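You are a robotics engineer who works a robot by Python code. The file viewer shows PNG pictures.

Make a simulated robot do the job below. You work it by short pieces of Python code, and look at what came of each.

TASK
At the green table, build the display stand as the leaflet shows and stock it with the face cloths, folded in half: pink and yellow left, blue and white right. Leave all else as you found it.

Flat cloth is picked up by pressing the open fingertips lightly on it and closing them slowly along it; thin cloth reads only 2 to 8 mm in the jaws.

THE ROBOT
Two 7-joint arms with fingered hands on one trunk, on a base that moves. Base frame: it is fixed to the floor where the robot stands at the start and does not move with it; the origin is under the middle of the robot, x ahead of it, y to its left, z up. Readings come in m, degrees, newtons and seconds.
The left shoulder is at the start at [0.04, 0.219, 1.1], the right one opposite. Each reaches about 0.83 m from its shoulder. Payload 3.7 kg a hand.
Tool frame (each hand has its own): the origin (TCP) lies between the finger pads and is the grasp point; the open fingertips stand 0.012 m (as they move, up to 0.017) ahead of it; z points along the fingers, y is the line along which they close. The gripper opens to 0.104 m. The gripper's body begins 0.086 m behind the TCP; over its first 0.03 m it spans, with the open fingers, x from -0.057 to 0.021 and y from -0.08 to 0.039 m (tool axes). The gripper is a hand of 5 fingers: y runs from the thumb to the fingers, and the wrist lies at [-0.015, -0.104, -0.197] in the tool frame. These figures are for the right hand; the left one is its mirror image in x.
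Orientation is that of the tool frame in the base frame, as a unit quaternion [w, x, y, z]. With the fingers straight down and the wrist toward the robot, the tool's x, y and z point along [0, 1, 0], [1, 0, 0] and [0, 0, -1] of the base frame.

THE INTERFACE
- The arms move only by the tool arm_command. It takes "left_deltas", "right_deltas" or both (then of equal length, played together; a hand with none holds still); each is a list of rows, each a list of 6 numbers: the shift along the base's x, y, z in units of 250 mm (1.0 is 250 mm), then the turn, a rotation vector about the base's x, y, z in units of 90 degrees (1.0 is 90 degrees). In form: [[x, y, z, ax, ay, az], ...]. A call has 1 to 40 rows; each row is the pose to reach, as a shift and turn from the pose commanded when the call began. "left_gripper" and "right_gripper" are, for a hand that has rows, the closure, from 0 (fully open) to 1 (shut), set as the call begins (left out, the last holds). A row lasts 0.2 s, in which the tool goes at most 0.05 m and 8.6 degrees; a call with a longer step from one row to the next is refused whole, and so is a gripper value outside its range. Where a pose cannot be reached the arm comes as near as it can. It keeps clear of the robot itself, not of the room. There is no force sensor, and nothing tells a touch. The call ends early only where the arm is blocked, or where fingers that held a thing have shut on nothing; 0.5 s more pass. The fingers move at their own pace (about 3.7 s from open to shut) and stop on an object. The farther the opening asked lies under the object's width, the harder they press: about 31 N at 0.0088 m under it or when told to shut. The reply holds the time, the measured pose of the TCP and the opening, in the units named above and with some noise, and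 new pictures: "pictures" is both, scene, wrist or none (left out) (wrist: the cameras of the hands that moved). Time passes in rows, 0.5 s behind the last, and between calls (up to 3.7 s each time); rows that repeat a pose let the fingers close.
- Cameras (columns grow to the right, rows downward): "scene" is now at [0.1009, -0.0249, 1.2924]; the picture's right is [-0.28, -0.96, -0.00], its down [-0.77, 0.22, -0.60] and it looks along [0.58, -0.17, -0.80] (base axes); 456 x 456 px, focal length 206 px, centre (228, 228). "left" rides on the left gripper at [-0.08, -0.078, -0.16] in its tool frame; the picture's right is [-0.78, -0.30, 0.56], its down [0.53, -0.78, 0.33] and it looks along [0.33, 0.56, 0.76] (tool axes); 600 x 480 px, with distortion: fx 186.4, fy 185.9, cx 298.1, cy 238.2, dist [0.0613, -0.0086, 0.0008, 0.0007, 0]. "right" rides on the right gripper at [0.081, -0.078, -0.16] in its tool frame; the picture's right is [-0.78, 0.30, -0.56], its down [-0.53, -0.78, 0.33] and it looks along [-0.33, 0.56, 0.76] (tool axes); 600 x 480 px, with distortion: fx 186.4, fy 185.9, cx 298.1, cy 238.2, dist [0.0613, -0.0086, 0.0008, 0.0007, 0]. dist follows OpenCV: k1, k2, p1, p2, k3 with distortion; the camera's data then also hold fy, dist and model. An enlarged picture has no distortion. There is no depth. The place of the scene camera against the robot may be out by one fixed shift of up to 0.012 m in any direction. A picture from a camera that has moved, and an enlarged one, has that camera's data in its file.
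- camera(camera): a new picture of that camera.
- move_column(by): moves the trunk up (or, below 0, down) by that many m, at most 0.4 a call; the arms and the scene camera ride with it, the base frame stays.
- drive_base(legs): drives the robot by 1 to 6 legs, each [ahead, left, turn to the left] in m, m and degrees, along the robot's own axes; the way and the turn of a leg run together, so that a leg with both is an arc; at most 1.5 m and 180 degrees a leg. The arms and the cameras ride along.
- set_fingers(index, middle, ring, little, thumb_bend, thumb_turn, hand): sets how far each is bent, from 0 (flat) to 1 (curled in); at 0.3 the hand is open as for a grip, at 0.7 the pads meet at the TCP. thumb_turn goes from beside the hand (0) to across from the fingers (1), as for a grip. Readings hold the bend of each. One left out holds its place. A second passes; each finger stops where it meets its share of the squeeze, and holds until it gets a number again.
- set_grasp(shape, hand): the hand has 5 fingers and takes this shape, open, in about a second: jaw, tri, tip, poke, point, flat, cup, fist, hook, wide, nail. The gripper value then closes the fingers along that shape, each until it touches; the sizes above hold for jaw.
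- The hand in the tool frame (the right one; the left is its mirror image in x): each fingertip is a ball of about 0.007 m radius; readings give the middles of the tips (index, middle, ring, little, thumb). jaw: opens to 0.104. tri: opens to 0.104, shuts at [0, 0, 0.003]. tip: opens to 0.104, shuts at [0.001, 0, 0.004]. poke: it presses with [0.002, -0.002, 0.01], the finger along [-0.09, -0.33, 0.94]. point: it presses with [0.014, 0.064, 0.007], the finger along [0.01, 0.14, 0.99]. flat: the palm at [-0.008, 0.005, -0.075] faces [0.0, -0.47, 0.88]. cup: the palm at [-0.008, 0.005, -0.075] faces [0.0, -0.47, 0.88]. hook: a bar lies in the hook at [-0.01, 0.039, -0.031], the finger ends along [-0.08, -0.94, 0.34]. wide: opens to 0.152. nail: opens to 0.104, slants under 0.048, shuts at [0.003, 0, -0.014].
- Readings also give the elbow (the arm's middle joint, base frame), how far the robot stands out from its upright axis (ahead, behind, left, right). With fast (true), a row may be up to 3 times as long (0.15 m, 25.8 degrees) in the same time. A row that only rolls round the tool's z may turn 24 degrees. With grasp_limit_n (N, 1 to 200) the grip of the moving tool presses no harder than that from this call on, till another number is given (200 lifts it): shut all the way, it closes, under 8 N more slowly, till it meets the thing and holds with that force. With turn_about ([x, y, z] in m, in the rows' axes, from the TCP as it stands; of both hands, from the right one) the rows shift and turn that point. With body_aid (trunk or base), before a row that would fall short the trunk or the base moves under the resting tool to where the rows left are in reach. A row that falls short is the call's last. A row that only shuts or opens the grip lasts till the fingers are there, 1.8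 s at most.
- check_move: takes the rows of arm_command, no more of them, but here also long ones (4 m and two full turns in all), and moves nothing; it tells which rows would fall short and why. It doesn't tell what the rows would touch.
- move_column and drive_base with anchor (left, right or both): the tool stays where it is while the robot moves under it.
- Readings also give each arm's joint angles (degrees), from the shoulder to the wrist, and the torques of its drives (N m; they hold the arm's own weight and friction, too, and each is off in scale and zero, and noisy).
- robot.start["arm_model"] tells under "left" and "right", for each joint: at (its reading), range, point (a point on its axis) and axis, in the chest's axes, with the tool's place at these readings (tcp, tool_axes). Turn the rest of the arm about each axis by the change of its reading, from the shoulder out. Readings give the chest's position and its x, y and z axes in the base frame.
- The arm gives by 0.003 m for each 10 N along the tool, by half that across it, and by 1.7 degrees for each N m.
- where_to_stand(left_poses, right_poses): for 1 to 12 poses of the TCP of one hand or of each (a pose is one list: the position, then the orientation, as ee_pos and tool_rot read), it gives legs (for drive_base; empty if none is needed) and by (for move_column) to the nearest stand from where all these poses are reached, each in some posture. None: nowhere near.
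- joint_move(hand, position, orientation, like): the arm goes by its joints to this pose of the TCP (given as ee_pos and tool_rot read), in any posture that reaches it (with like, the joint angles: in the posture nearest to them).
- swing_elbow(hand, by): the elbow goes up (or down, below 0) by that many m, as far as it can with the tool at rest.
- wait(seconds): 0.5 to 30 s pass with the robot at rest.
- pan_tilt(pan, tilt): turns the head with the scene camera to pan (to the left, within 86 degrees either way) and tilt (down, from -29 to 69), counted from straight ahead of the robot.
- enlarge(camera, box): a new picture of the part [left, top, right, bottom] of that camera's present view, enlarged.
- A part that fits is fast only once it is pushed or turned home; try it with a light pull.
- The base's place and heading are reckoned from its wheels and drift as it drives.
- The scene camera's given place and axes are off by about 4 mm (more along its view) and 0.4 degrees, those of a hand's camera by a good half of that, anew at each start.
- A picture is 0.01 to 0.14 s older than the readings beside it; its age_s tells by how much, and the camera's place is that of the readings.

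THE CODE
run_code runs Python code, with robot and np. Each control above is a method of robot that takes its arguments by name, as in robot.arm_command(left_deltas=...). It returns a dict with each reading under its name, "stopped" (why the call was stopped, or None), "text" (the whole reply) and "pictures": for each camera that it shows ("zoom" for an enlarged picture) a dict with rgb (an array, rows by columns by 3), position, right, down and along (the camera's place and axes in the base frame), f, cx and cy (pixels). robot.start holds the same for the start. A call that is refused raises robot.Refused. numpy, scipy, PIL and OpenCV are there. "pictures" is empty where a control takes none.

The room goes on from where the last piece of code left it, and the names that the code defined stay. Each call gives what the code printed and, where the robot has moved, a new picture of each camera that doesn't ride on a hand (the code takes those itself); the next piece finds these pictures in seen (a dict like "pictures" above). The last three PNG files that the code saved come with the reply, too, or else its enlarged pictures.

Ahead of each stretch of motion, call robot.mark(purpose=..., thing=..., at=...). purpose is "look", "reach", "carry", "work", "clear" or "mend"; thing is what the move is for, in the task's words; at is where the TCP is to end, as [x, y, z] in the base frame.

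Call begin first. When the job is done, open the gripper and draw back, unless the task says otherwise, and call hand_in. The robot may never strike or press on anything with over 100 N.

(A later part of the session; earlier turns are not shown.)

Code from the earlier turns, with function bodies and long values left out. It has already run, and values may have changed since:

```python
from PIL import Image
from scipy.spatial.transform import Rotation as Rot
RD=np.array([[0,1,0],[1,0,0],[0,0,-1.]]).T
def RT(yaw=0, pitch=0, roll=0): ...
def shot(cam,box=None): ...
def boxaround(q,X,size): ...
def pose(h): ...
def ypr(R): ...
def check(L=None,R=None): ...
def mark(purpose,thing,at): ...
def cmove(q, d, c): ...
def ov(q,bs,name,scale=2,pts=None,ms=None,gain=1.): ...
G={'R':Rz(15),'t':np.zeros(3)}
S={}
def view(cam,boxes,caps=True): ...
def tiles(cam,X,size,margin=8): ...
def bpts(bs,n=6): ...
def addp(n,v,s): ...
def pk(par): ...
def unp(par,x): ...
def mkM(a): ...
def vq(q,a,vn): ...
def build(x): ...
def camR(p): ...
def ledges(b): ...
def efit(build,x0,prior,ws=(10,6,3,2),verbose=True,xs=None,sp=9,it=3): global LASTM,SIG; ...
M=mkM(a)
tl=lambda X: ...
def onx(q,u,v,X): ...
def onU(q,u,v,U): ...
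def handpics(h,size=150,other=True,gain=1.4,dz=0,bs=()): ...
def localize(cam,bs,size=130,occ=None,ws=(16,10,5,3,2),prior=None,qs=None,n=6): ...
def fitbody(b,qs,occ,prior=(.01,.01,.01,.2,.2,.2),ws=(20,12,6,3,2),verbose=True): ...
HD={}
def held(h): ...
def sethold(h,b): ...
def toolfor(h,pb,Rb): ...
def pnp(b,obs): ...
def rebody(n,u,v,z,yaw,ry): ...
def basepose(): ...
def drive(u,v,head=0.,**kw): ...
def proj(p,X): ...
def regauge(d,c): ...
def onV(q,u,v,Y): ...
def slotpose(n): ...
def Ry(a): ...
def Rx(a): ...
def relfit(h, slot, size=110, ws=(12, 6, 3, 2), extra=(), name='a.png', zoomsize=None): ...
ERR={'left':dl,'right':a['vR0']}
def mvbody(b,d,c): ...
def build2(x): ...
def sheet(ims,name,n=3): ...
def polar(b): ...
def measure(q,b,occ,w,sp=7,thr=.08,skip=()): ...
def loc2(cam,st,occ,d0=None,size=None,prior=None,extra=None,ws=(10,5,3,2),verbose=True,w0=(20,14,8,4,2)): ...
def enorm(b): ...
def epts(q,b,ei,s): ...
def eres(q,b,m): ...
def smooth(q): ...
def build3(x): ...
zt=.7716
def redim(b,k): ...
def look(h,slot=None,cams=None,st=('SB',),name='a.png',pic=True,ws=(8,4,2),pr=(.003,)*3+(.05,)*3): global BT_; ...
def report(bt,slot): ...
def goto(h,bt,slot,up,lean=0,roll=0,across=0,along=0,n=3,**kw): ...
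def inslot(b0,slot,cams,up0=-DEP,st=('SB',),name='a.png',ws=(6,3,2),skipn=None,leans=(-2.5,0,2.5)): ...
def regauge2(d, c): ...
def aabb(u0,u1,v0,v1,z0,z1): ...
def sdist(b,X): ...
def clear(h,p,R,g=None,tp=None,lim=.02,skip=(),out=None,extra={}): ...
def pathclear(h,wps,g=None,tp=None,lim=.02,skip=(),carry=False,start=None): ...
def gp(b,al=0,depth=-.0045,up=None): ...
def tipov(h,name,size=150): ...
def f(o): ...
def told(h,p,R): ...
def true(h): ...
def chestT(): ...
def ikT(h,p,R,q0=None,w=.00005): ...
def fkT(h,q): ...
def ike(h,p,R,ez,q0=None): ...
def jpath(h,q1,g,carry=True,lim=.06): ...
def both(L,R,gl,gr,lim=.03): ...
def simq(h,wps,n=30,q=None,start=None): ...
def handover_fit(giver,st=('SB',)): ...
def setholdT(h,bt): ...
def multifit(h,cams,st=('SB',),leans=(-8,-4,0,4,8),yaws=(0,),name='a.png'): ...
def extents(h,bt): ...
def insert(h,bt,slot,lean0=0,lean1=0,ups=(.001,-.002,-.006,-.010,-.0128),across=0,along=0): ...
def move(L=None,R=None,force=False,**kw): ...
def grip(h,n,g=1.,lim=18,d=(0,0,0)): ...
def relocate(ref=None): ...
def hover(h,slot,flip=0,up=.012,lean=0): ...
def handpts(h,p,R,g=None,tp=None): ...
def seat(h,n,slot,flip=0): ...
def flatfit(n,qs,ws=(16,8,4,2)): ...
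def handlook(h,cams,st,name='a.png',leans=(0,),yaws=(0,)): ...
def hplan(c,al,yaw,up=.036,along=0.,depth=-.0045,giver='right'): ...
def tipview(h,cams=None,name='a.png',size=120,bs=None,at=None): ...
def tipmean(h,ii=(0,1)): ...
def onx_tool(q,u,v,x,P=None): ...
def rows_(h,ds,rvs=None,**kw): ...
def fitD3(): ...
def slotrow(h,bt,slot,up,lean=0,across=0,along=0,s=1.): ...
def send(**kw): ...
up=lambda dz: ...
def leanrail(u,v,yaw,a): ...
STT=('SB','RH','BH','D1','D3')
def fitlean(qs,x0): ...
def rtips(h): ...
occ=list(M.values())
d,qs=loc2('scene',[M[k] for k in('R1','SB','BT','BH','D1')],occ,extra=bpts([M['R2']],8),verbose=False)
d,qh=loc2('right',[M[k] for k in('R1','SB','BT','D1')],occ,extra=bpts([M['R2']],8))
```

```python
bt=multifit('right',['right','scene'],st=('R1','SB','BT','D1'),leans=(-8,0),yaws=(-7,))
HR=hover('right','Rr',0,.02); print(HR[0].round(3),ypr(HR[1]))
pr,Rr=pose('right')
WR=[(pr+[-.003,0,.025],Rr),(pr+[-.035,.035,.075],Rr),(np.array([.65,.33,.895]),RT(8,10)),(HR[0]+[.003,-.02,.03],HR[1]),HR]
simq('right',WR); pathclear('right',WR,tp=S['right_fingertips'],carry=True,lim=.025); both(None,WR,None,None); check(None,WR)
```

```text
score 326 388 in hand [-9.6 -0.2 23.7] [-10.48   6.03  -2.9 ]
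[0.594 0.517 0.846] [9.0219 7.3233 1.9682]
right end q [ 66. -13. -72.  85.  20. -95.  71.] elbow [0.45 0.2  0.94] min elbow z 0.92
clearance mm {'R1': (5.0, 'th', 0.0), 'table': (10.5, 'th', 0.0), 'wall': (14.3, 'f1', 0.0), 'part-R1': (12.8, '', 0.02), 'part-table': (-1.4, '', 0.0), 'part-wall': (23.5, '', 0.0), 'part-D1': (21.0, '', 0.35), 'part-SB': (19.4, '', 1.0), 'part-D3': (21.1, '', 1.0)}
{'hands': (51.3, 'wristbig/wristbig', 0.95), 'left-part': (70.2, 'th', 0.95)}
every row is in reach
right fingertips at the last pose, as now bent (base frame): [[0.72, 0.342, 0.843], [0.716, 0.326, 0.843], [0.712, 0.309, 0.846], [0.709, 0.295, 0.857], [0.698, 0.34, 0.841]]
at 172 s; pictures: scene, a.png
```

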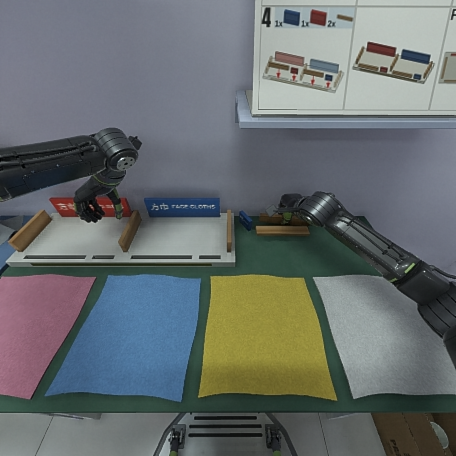

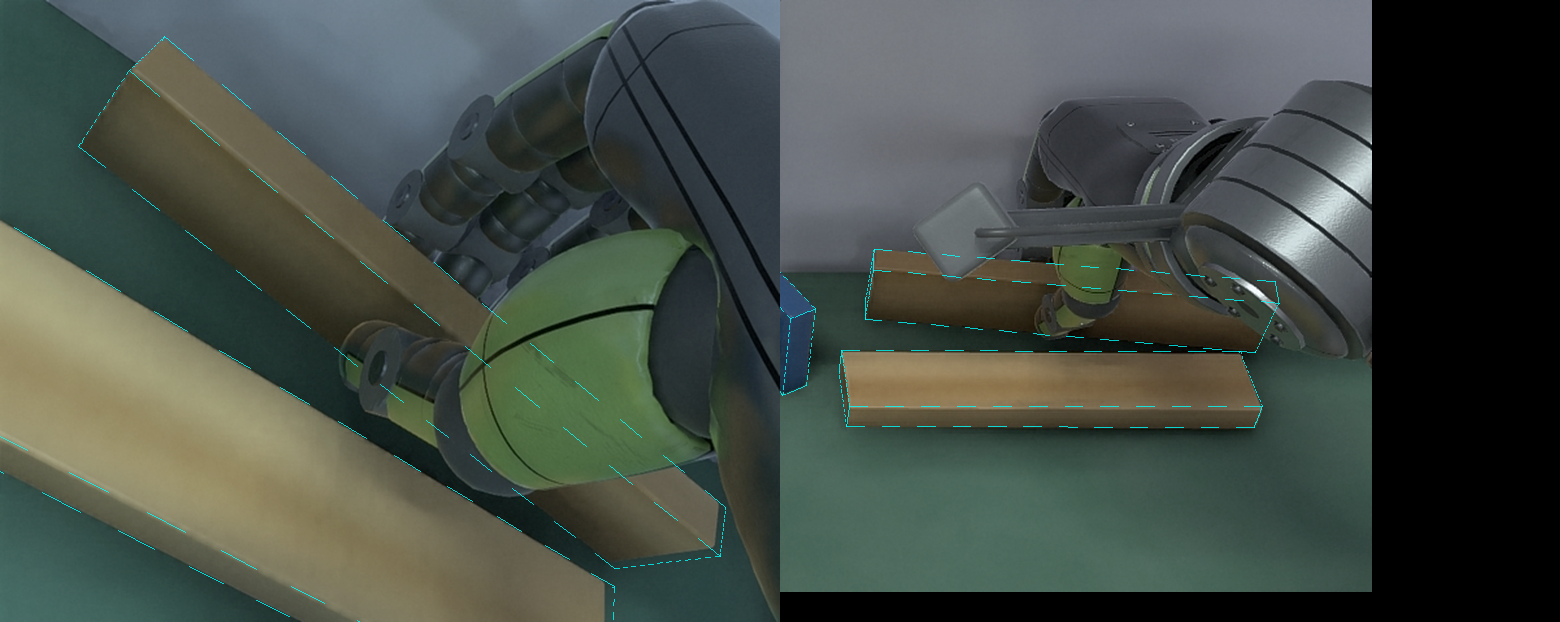

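```python
ERR['right']=np.array([0,.005,-.006,-.015,0,.005])
HR=hover('right','Rr',0,.016)
WR=[(pr+[-.003,0,.025],Rr),(pr+[-.035,.035,.078],Rr),(np.array([.65,.33,.90]),RT(8,10)),(HR[0]+[.003,-.015,.028],HR[1]),HR]
mark('carry','front rail',HR[0])
move(R=WR)
btR=multifit('right',['right','scene','left'],st=STT,leans=(-4,0,4),yaws=(0,3),name='b.png'); report(btR,'Rr'); print(ERR)
```

```text
right T [0.6009 0.5111 0.8398] ypr [10.04  6.52  2.61] w 0.0066 q [77.7, -8.4, -84.0, 85.2, 34.4, -87.0, 81.2] elbow [0.47 0.17 1.  ]
score 427 509 in hand [-10.2  -0.2  23.6] [-9.22  4.88 -2.93]
part vs slot mm (across,along,up) [ 2.19  0.26 17.44] yaw,lean,roll [ 1.7  -1.88 -0.03] | ends across [-0.38, 4.77] up [17.4, 17.5]
{'left': array([ 0.0009,  0.0072, -0.0023, -0.0029, -0.0045,  0.0065]), 'right': array([ 0.0016,  0.0058, -0.0049, -0.0119, -0.013 ,  0.0101]), 'scene': array([ 0.0004, -0.0071, -0.0009, -0.0023, -0.0009,  0.0047])}
at 177 s; pictures: scene
```

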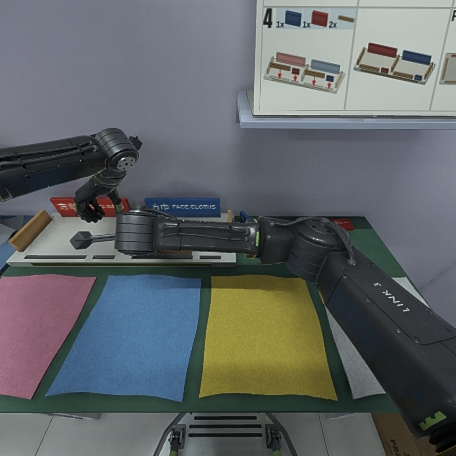

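```python
mark('carry','front rail',slotpose('Rr')[0]+[0,0,.027])
send(right_deltas=[slotrow('right',btR,'Rr',.0035,s=s) for s in(.35,.75,1)])
btR=look('right','Rr',cams=['right','left'],st=STT,name='b.png')
```

```text
right T [0.6001 0.511  0.8254] ypr [8.04 4.94 2.7 ] w 0.0066 q [79.7, -8.9, -87.6, 83.5, 37.8, -85.5, 85.0] elbow [0.47 0.17 1.  ]
hand err [ 2.3  5.4 -4. ] [-0.55 -0.56  0.77]
part fit n 213 med 0.17 inl 0.92 sig [0.2  0.09 0.3 ]
in hand [-10.5   1.   28. ] [-10.04   7.27  -3.88]
part vs slot mm (across,along,up) [ 2.67 -0.36 -0.42] yaw,lean,roll [-0.81  2.29 -0.91] | ends across [3.83, 1.5] up [-1.8, 1.0]
at 178 s; pictures: scene, b.png
```

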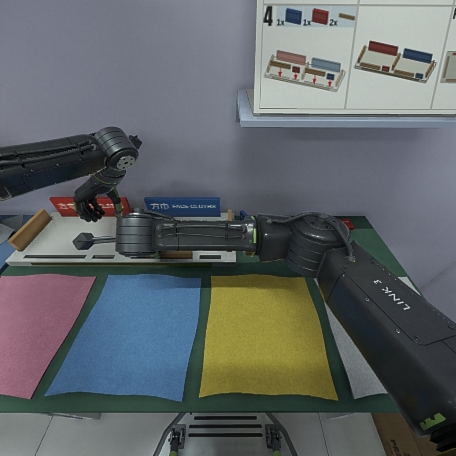

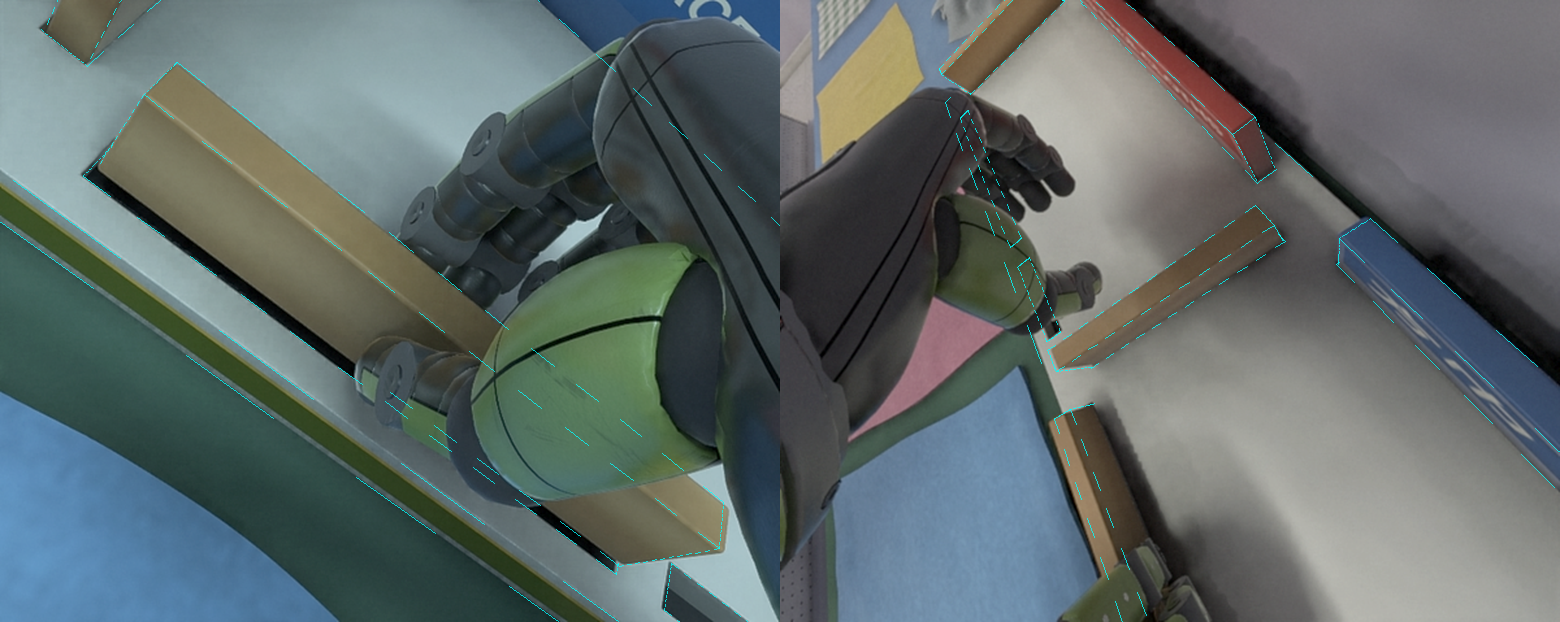

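```python
ps,Rs=slotpose('Rr')
def multiview(X,sizes,bs,name='a.png',gain=1.4,H=620):
    ims=[]
    for cam,sz in sizes.items():
        q=shot(cam); z=shot(cam,boxaround(q,[X] if np.ndim(X)==1 else X,sz)); z=cmove(z,ERR[cam],z['tool'][0] if cam!='scene' else np.array(z['position']))
        ims.append(ov(z,bs,None,H/z['rgb'].shape[0],gain=gain))
    W=sum(i.size[0] for i in ims); I=Image.new('RGB',(W,max(i.size[1] for i in ims))); x=0
    for i in ims: I.paste(i,(x,0)); x+=i.size[0]
    if W>1900: I=I.resize((1900,int(I.size[1]*1900/W)),Image.LANCZOS)
    I.save(name)
multiview(ps+[0,.06,.015],{'left':110,'right':130},list(M.values())+[btR],'a.png',H=720)
multiview(ps+[0,-.02,0],{'scene':76},list(M.values())+[btR],'b.png',H=900)
```

```text
at 178 s; pictures: a.png, b.png
```

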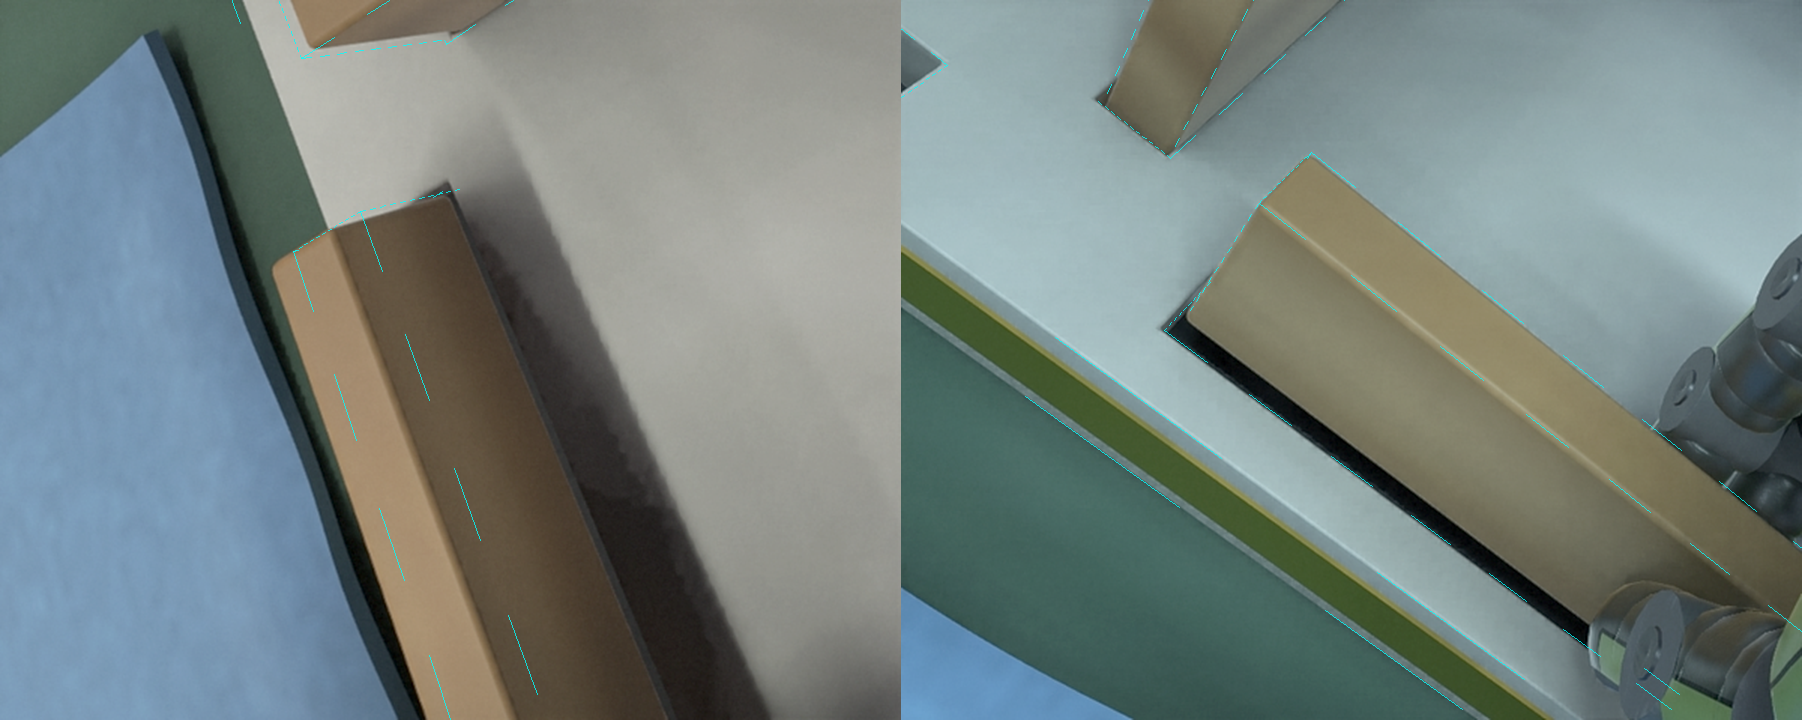

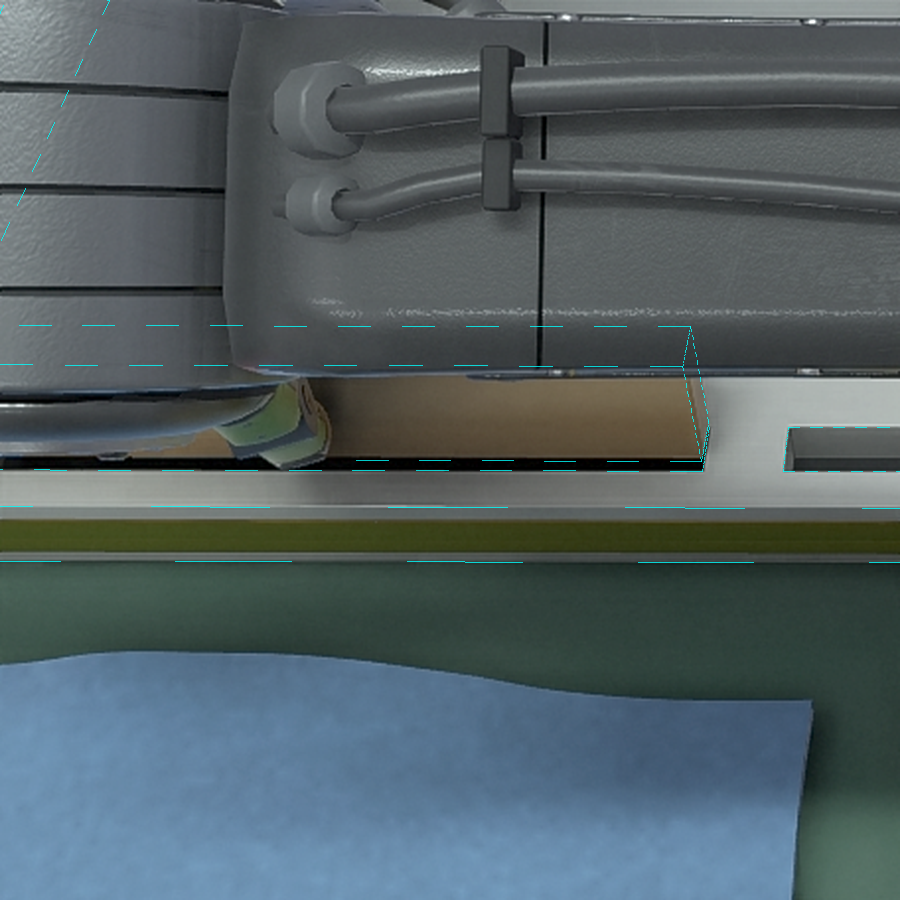

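```python
HD['right']=dict(HD['right'],p=np.array([-10.2,-.2,23.6])/1e3,R=RD.T@Rot.from_euler('ZYX',[-9.22,4.88,-2.93],degrees=True).as_matrix())
def look3(h,slot,cams,st,sizes=None,ws=(12,6,3,2),pr=(.002,)*3+(.04,)*3,name='a.png',at=None):
    c=pose(h)[0]; occ=list(M.values()); bt=mvbody(held(h),ERR[h],c); allq=[]
    for cam in cams: allq+=loc2(cam,[M[n] for n in st],occ+[bt],extra=bpts([bt],8),verbose=False)[1]
    bt=mvbody(held(h),ERR[h],c); bt=fitbody(bt,allq,occ,prior=pr,ws=ws,verbose=False); setholdT(h,bt)
    k=0
    for cam in cams:
        rs=[eres(q,bt,m[0]) for q,m in zip(allq,LASTM) if q.get('cam',cam)==cam and len(m[0])]; rs=np.concatenate(rs) if rs else np.zeros(0); print(cam,len(rs),np.median(np.abs(rs)).round(2) if len(rs) else '',end='; ')
    print('in hand',(HD[h]['p']*1e3).round(1),Rot.from_matrix(RD@HD[h]['R']).as_euler('ZYX',degrees=True).round(2),'sig',(SIG[:3]*1e3).round(2))
    if slot: report(bt,slot)
    multiview(bpts([bt]) if at is None else at,sizes or {c_:(200 if c_!='scene' else 90) for c_ in cams},occ+[bt],name); return bt
btR=look3('right','Rr',['right','left','scene'],STT,sizes={'left':110,'right':130},at=ps+[0,.06,.015])
```

```text
right 241 0.57; left 251 0.21; scene 0 ; in hand [-10.3   0.7  26.2] [-9.24  4.92 -2.85] sig [0.06 0.06 0.09]
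part vs slot mm (across,along,up) [ 2.2  -0.27  1.38] yaw,lean,roll [-0.13 -0.09  0.05] | ends across [2.39, 2.01] up [1.4, 1.3]
at 178 s; pictures: a.png
```

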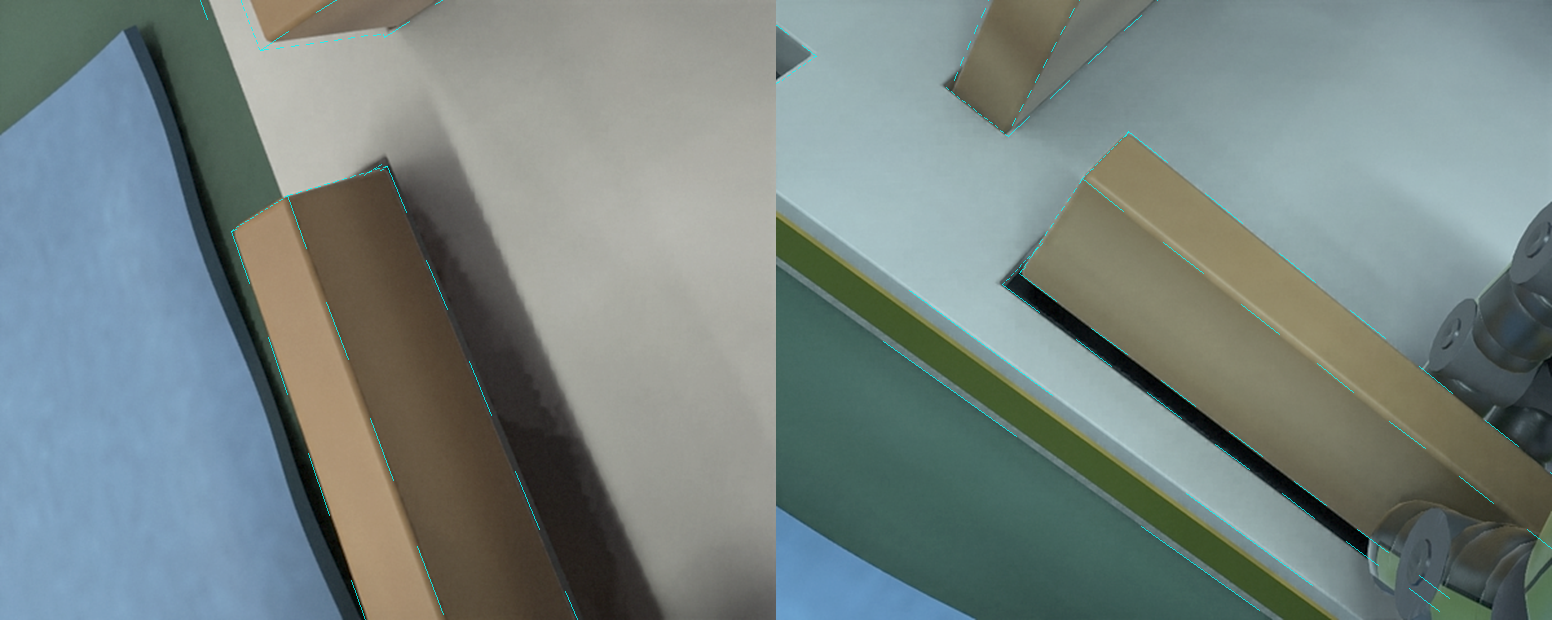

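```python
mark('work','front rail',slotpose('Rr')[0]+[0,0,.015])
pr0=pose('right')[0].copy()
send(right_deltas=[slotrow('right',btR,'Rr',u_,across=a_) for u_,a_ in((.0018,-.0002),(.0015,-.0004),(0,-.0004),(-.002,-.0003),(-.005,-.0001),(-.008,0),(-.0095,0))])
print((pose('right')[0]-pr0).round(4))
btR=look3('right','Rr',['right','left','scene'],STT,sizes={'left':160,'right':220},at=ps+[0,.03,.015])
```

```text
right T [0.5985 0.5118 0.8159] ypr [8.21 5.03 2.61] w 0.0064 q [78.6, -9.1, -88.4, 83.4, 36.8, -85.1, 85.5] elbow [0.47 0.18 1.  ]
[-0.0016  0.0008 -0.0095]
right 115 0.58; left 163 0.13; scene 0 ; in hand [-11.    1.4  25.3] [-9.47  2.74 -5.38] sig [0.09 0.06 0.11]
part vs slot mm (across,along,up) [ 1.31  0.09 -8.11] yaw,lean,roll [-0.47 -2.55 -2.58] | ends across [2.2, 0.43] up [-12.0, -4.2]
at 179 s; pictures: scene, a.png
```

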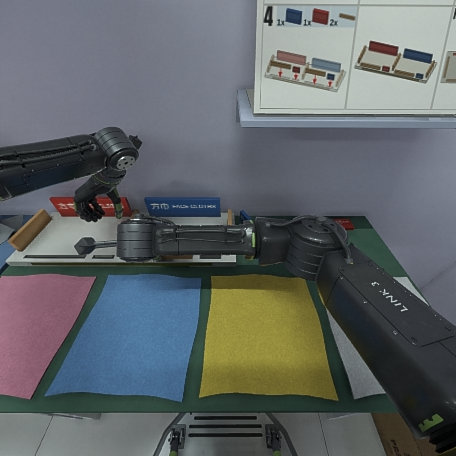

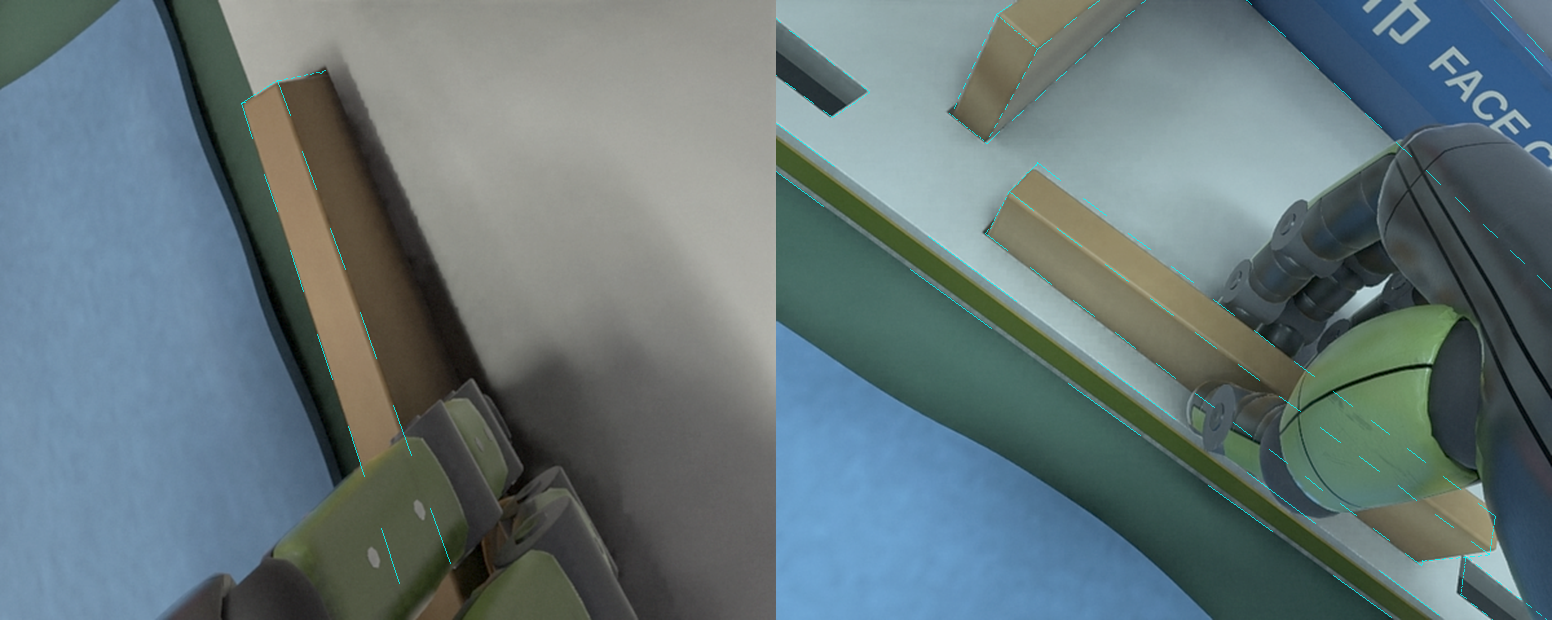

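```python
btR=look3('right','Rr',['right','left','scene'],STT,pr=(.002,.002,.003,.06,.06,.03),ws=(16,8,4,2),sizes={'right':70,'scene':40},at=ps+[0,-.08,.008])
multiview(ps+[0,.08,.008],{'right':70,'left':60},list(M.values()),'b.png')
```

```text
right 182 0.17; left 143 0.48; scene 0 ; in hand [-11.2   1.4  25.3] [-8.54  3.54 -5.72] sig [0.08 0.06 0.11]
part vs slot mm (across,along,up) [ 1.32 -0.15 -8.21] yaw,lean,roll [ 0.5  -1.8  -3.01] | ends across [0.7, 1.94] up [-12.8, -3.7]
at 179 s; pictures: a.png, b.png
```

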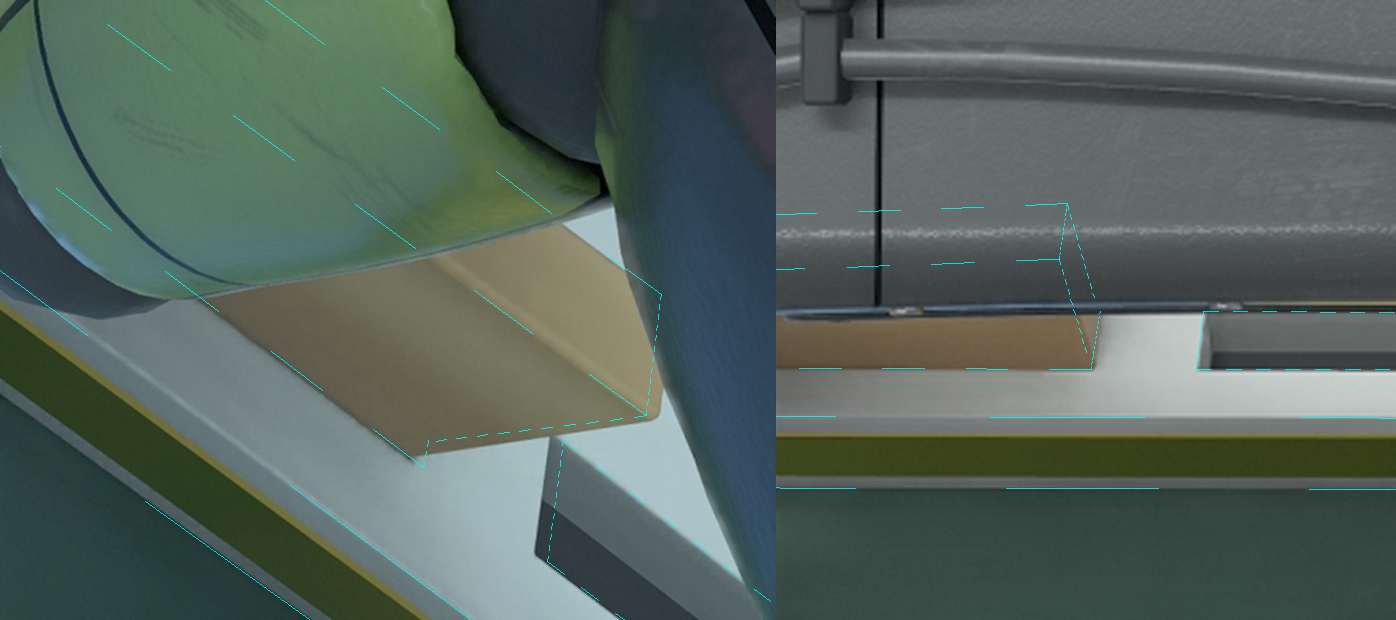

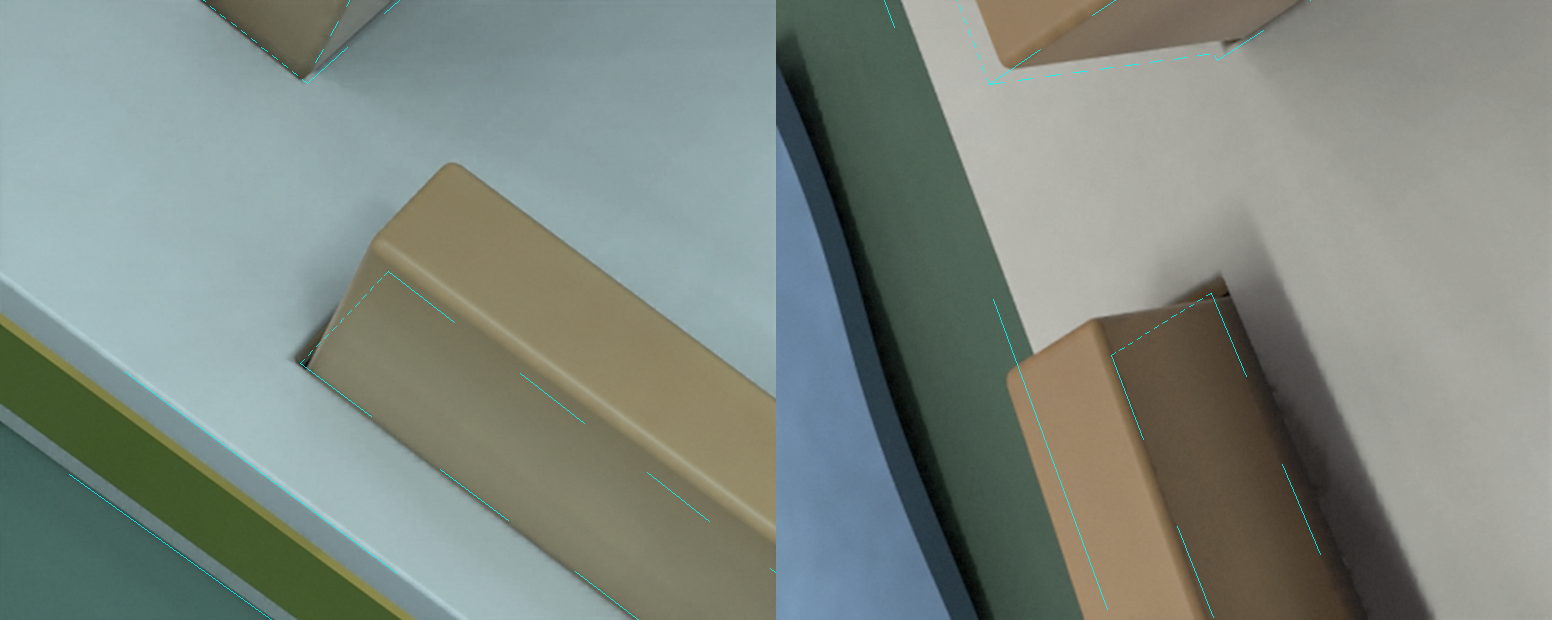

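```python
mark('work','front rail',pose('right')[0]+[0,.001,-.003])
ab=(np.array([0,-.01,-.025])@G['R']).tolist()
rows_('right',[(.0003,.0015,.001),(.0006,.003,.0008),(.0006,.0035,0),(.0005,.0025,-.001),(.0003,.0015,-.002)],[(0,0,0),(.3,0,0),(1,0,.2),(2,0,.2),(3,0,0)],turn_about=ab)
btR=look3('right','Rr',['right','left','scene'],STT,pr=(.002,.002,.003,.06,.06,.03),ws=(16,8,4,2),sizes={'right':70,'scene':40},at=ps+[0,-.08,.008])
multiview(ps+[0,.08,.008],{'right':70,'left':60},list(M.values()),'b.png')
```

```text
right T [0.5981 0.5126 0.8159] ypr [8.14 5.23 5.64] w 0.0059 q [77.6, -7.4, -87.7, 85.2, 35.7, -83.2, 86.8] elbow [0.47 0.17 0.99]
right 96 0.17; left 177 0.06; scene 0 ; in hand [-11.4   6.4  27. ] [-8.63 -3.54 -4.85] sig [0.09 0.06 0.11]
part vs slot mm (across,along,up) [ 5.82  0.73 -9.41] yaw,lean,roll [ 0.04 -8.36  1.03] | ends across [5.54, 6.1] up [-7.9, -11.0]
at 181 s; pictures: scene, a.png, b.png
```

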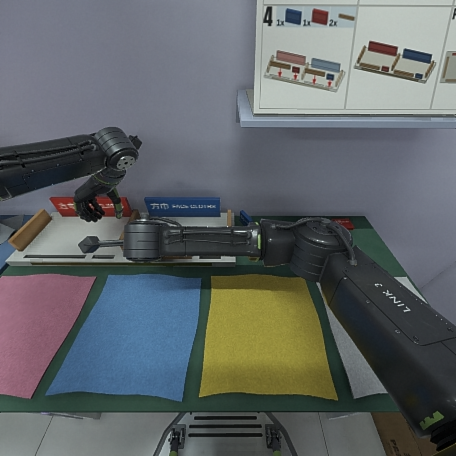

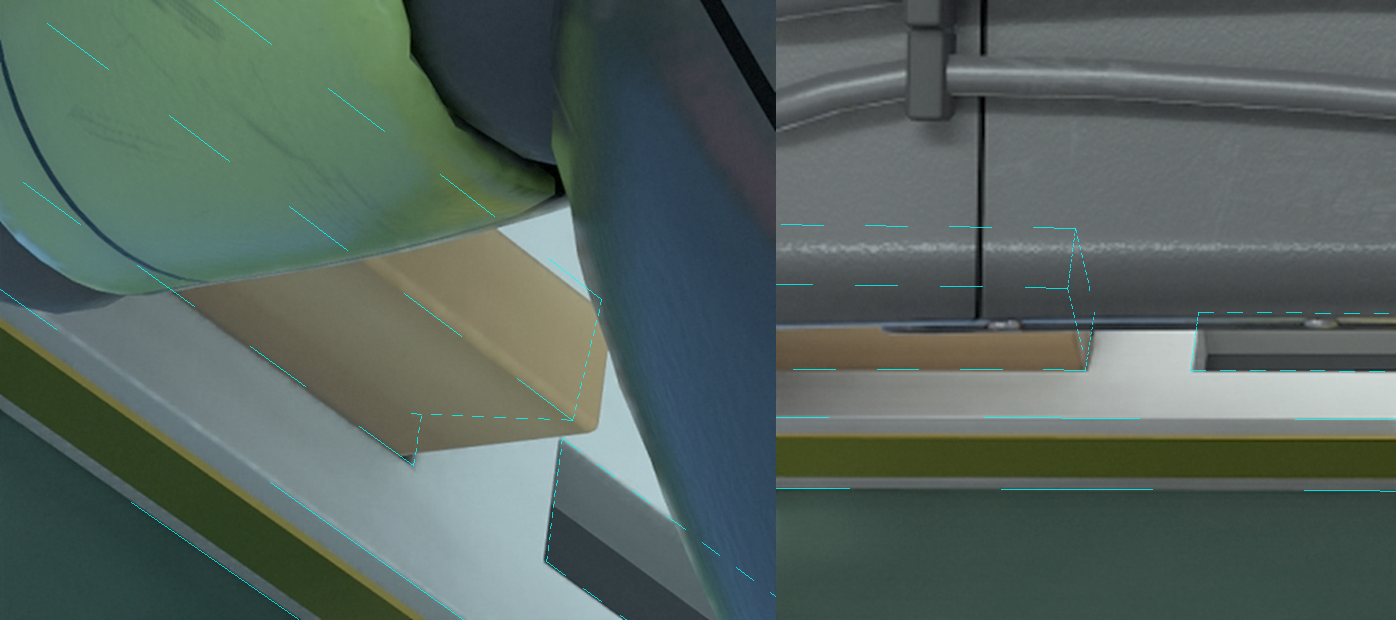

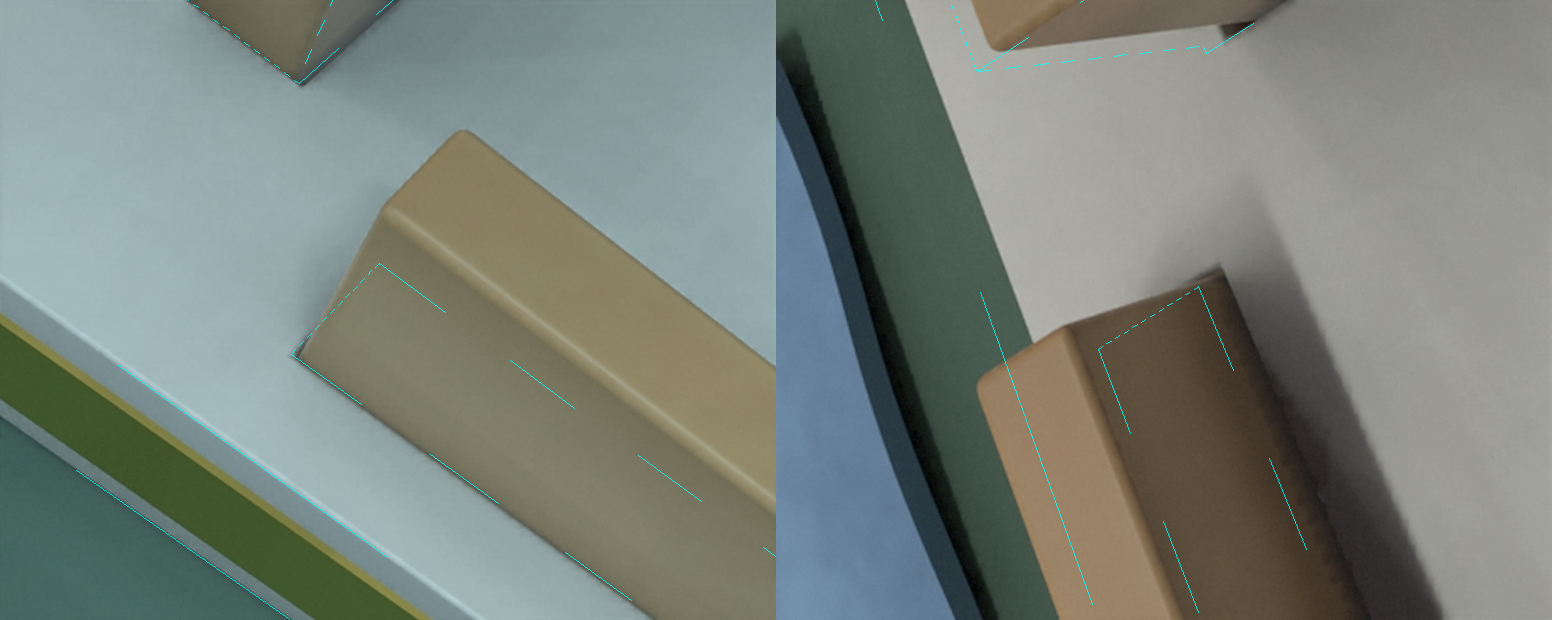

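```python
mark('clear','front rail',pose('right')[0]+[0,0,.002])
rows_('right',[(0,-.001,.0025),(0,-.001,.0035),(0,-.001,.0035),(0,-.001,.0035)],right_gripper=.68)
seat('right','R2','Rr')
b_=inslot(M['R2'],'Rr',['right','left'],st=STT,skipn='R2',name='a.png')
```

```text
right T [0.598  0.5109 0.8166] ypr [8.14 5.23 5.64] w 0.0333 q [77.6, -7.1, -87.6, 85.7, 35.8, -83.4, 86.7] elbow [0.47 0.16 0.99]
part vs slot mm (across,along,up) [ -0.99  -0.02 -12.39] yaw,lean,roll [0.   3.87 0.06] | ends across [-0.99, -1.0] up [-12.3, -12.5]
score 207 of 239 sig up mm 0.11
at 182 s; pictures: scene, a.png
```

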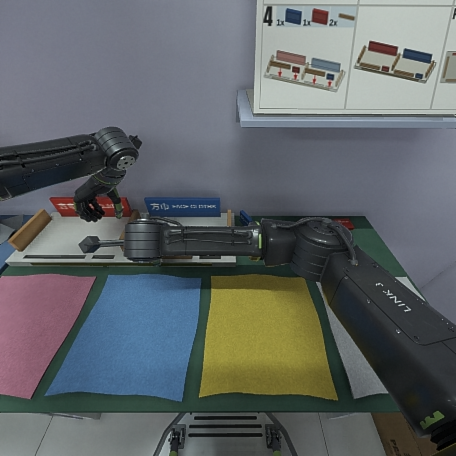

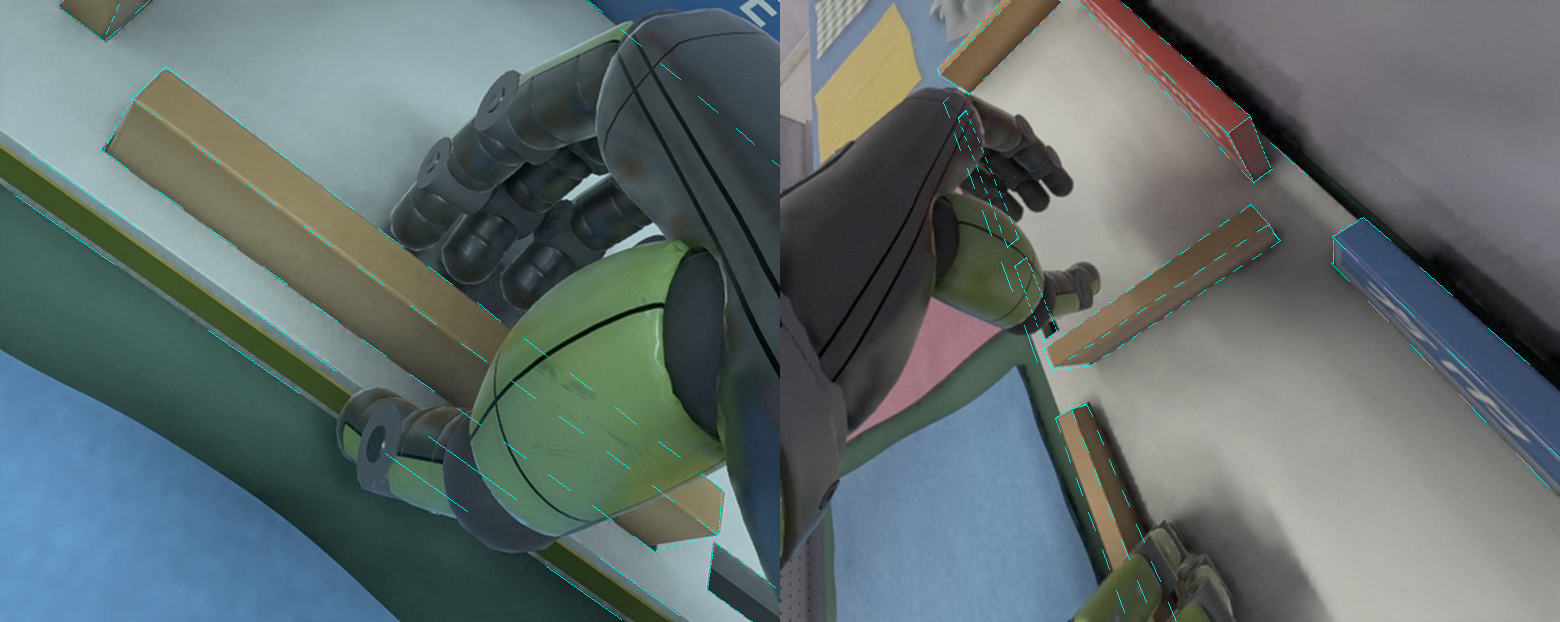

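```python
b=M['R1']; print(b['p'],b['R'].round(2),b['dim'])
ERR['right']=np.array([.004,-.003,-.006,-.008,.01,.012])
al=-(b['dim'][1]/2-.033); pg=gp(b,al,0); pg[2]=zt+.0165; pg[0]-=.001; Rg=RT(1.5); print(pg)
pr,Rr=pose('right')
WR=[(pr+[0,0,.03],Rr),(np.array([.615,.44,.875]),RT(6,8)),(np.array([.66,.27,.872]),RT(4,8)),told('right',pg+[-.01,.015,.045],RT(2,3)),told('right',pg+[0,0,.018],Rg)]
simq('right',WR); pathclear('right',WR,g=.5,lim=.025)
mark('reach','front rail',pg)
move(R=WR,gr=.47)
d,qh=loc2('right',[M[k] for k in('R1','SB','BT','D1','RT')],list(M.values()))
d,qs=loc2('scene',[M[k] for k in('SB','BT','BH','D1','R1')],list(M.values()),verbose=False)
print(true('right')[0]-pg,ypr(true('right')[1]))
b_=inslot(M['R2'],'Rr',['scene'],st=STT,skipn='R2',name='b.png')
tipview('right',size=150)
```

```text
[0.7121 0.1366 0.7775] [[ 0.  0.  1.]
 [-0.  1. -0.]
 [-1.  0.  0.]] [0.0124 0.1734 0.0338]
[0.7279 0.0828 0.7881]
right end q [ 78.  48. -82.  91.  55. -61.  48.] elbow [ 0.39 -0.11  1.02] min elbow z 0.99
clearance mm {'SB': (7.1, 'f1', 0.0), 'R2': (14.8, 'f0', 0.0), 'table': (23.0, 'f1', 1.0), 'D1': (15.6, 'th', 0.49), 'R1': (16.6, 'f1', 1.0)}
right T [0.724  0.0853 0.8122] ypr [0.92 0.54 0.89] w 0.0547 q [80.6, 48.3, -85.3, 91.2, 56.6, -60.3, 49.6] elbow [ 0.39 -0.12  1.02]
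edge fit: n 846 median px 0.41 inl 0.74
right true-told mm [ 8.6 -3.4 -6.8] deg [-0.56 -0.33  0.45] sig [0.07 0.08 0.17]
[ 0.0047 -0.0009  0.0173] [1.3788 0.8573 0.3218]
part vs slot mm (across,along,up) [  0.16  -0.26 -11.81] yaw,lean,roll [ 0.    0.72 -0.05] | ends across [0.16, 0.16] up [-11.9, -11.7]
score 223 of 247 sig up mm 0.52
tips [[0.7675, 0.0885, 0.801], [0.7681, 0.0716, 0.8017], [0.7674, 0.0541, 0.8057], [0.77, 0.039, 0.8184], [0.6961, 0.0806, 0.8015]]
at 186 s; pictures: scene, b.png, a.png
```

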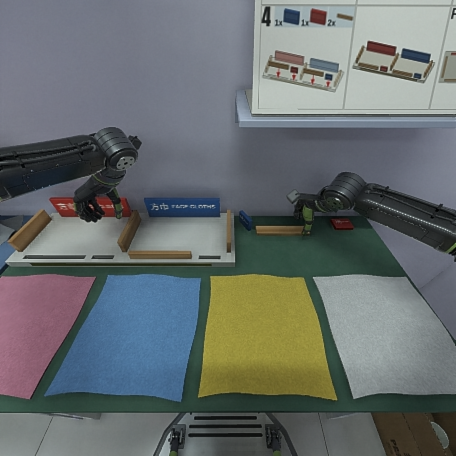

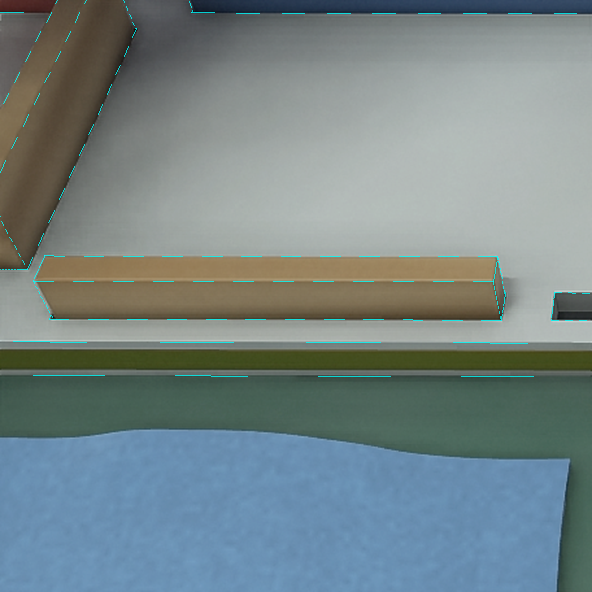

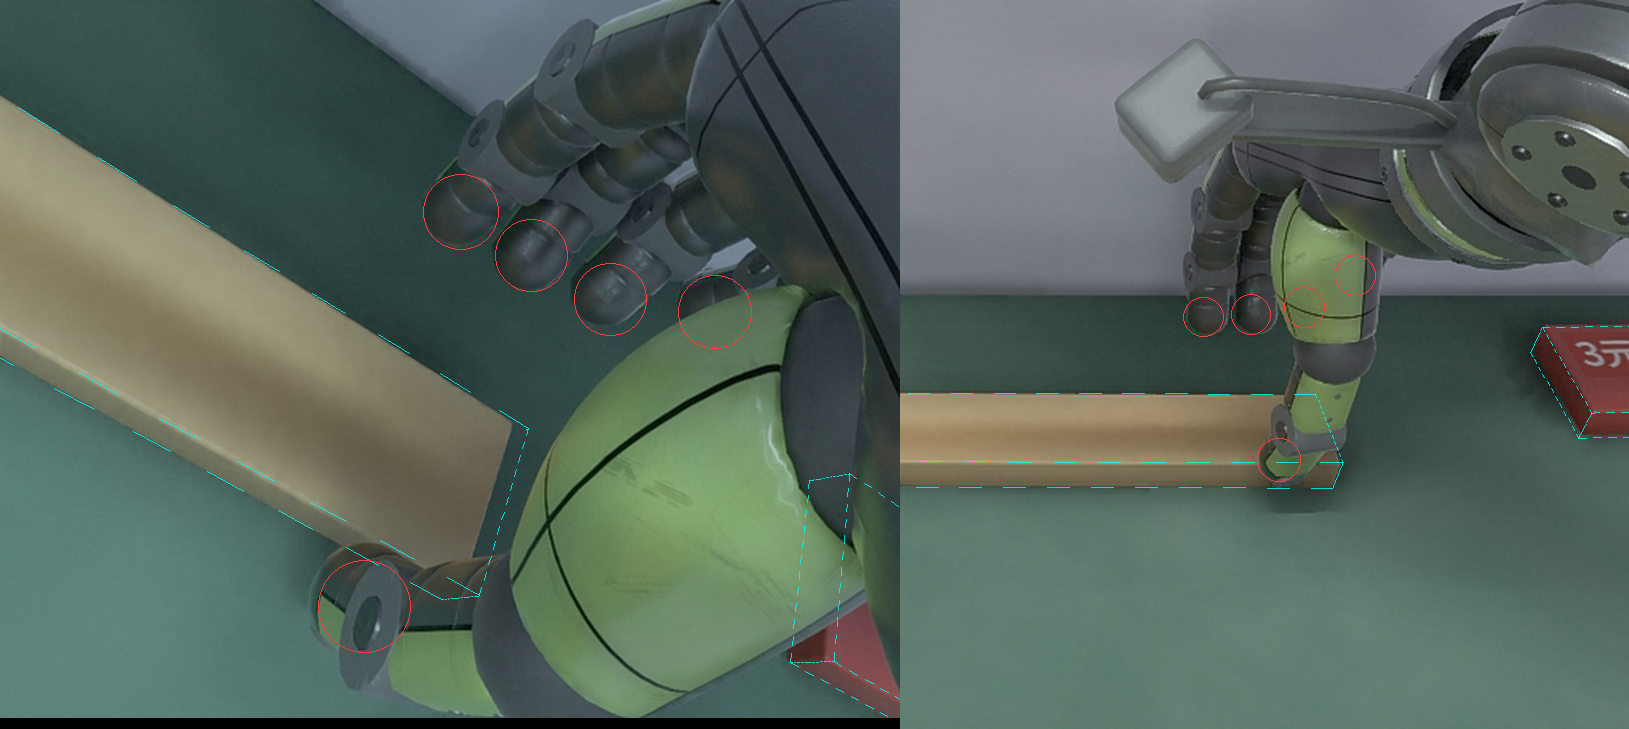

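```python
d=pg+[0,.003,.0003]-true('right')[0]; p0=pose('right')[0].copy()
mark('reach','front rail',p0+d)
rows_('right',[d*[.6,.6,.35],d*[1,1,.75],d])
print((pose('right')[0]-p0-d).round(4))
grip('right','R1',g=.80,lim=20)
print(np.array(S['right_fingertips']).round(4))
tipview('right',size=150,bs=list(M.values())+[mvbody(held('right'),ERR['right'],pose('right')[0])])
```

```text
right T [0.7195 0.0895 0.7949] ypr [0.92 0.54 0.89] w 0.0547 q [78.6, 48.1, -85.7, 91.9, 54.3, -59.2, 51.5] elbow [ 0.39 -0.12  1.01]
[ 0.0002  0.0003 -0.0003]
t 188.5 width 0.0259 [0.59, 0.6, 0.62, 0.64, 0.58, 1.0]
[[ 0.0064  0.0212  0.0048]
 [-0.0112  0.0206  0.0041]
 [-0.0278  0.0182  0.0005]
 [-0.0423  0.0173 -0.0115]
 [ 0.0016 -0.0215  0.0027]]
tips [[0.749, 0.0927, 0.7845], [0.7488, 0.075, 0.7851], [0.7468, 0.0584, 0.7886], [0.746, 0.0438, 0.8005], [0.7064, 0.0868, 0.786]]
at 189 s; pictures: scene, a.png
```

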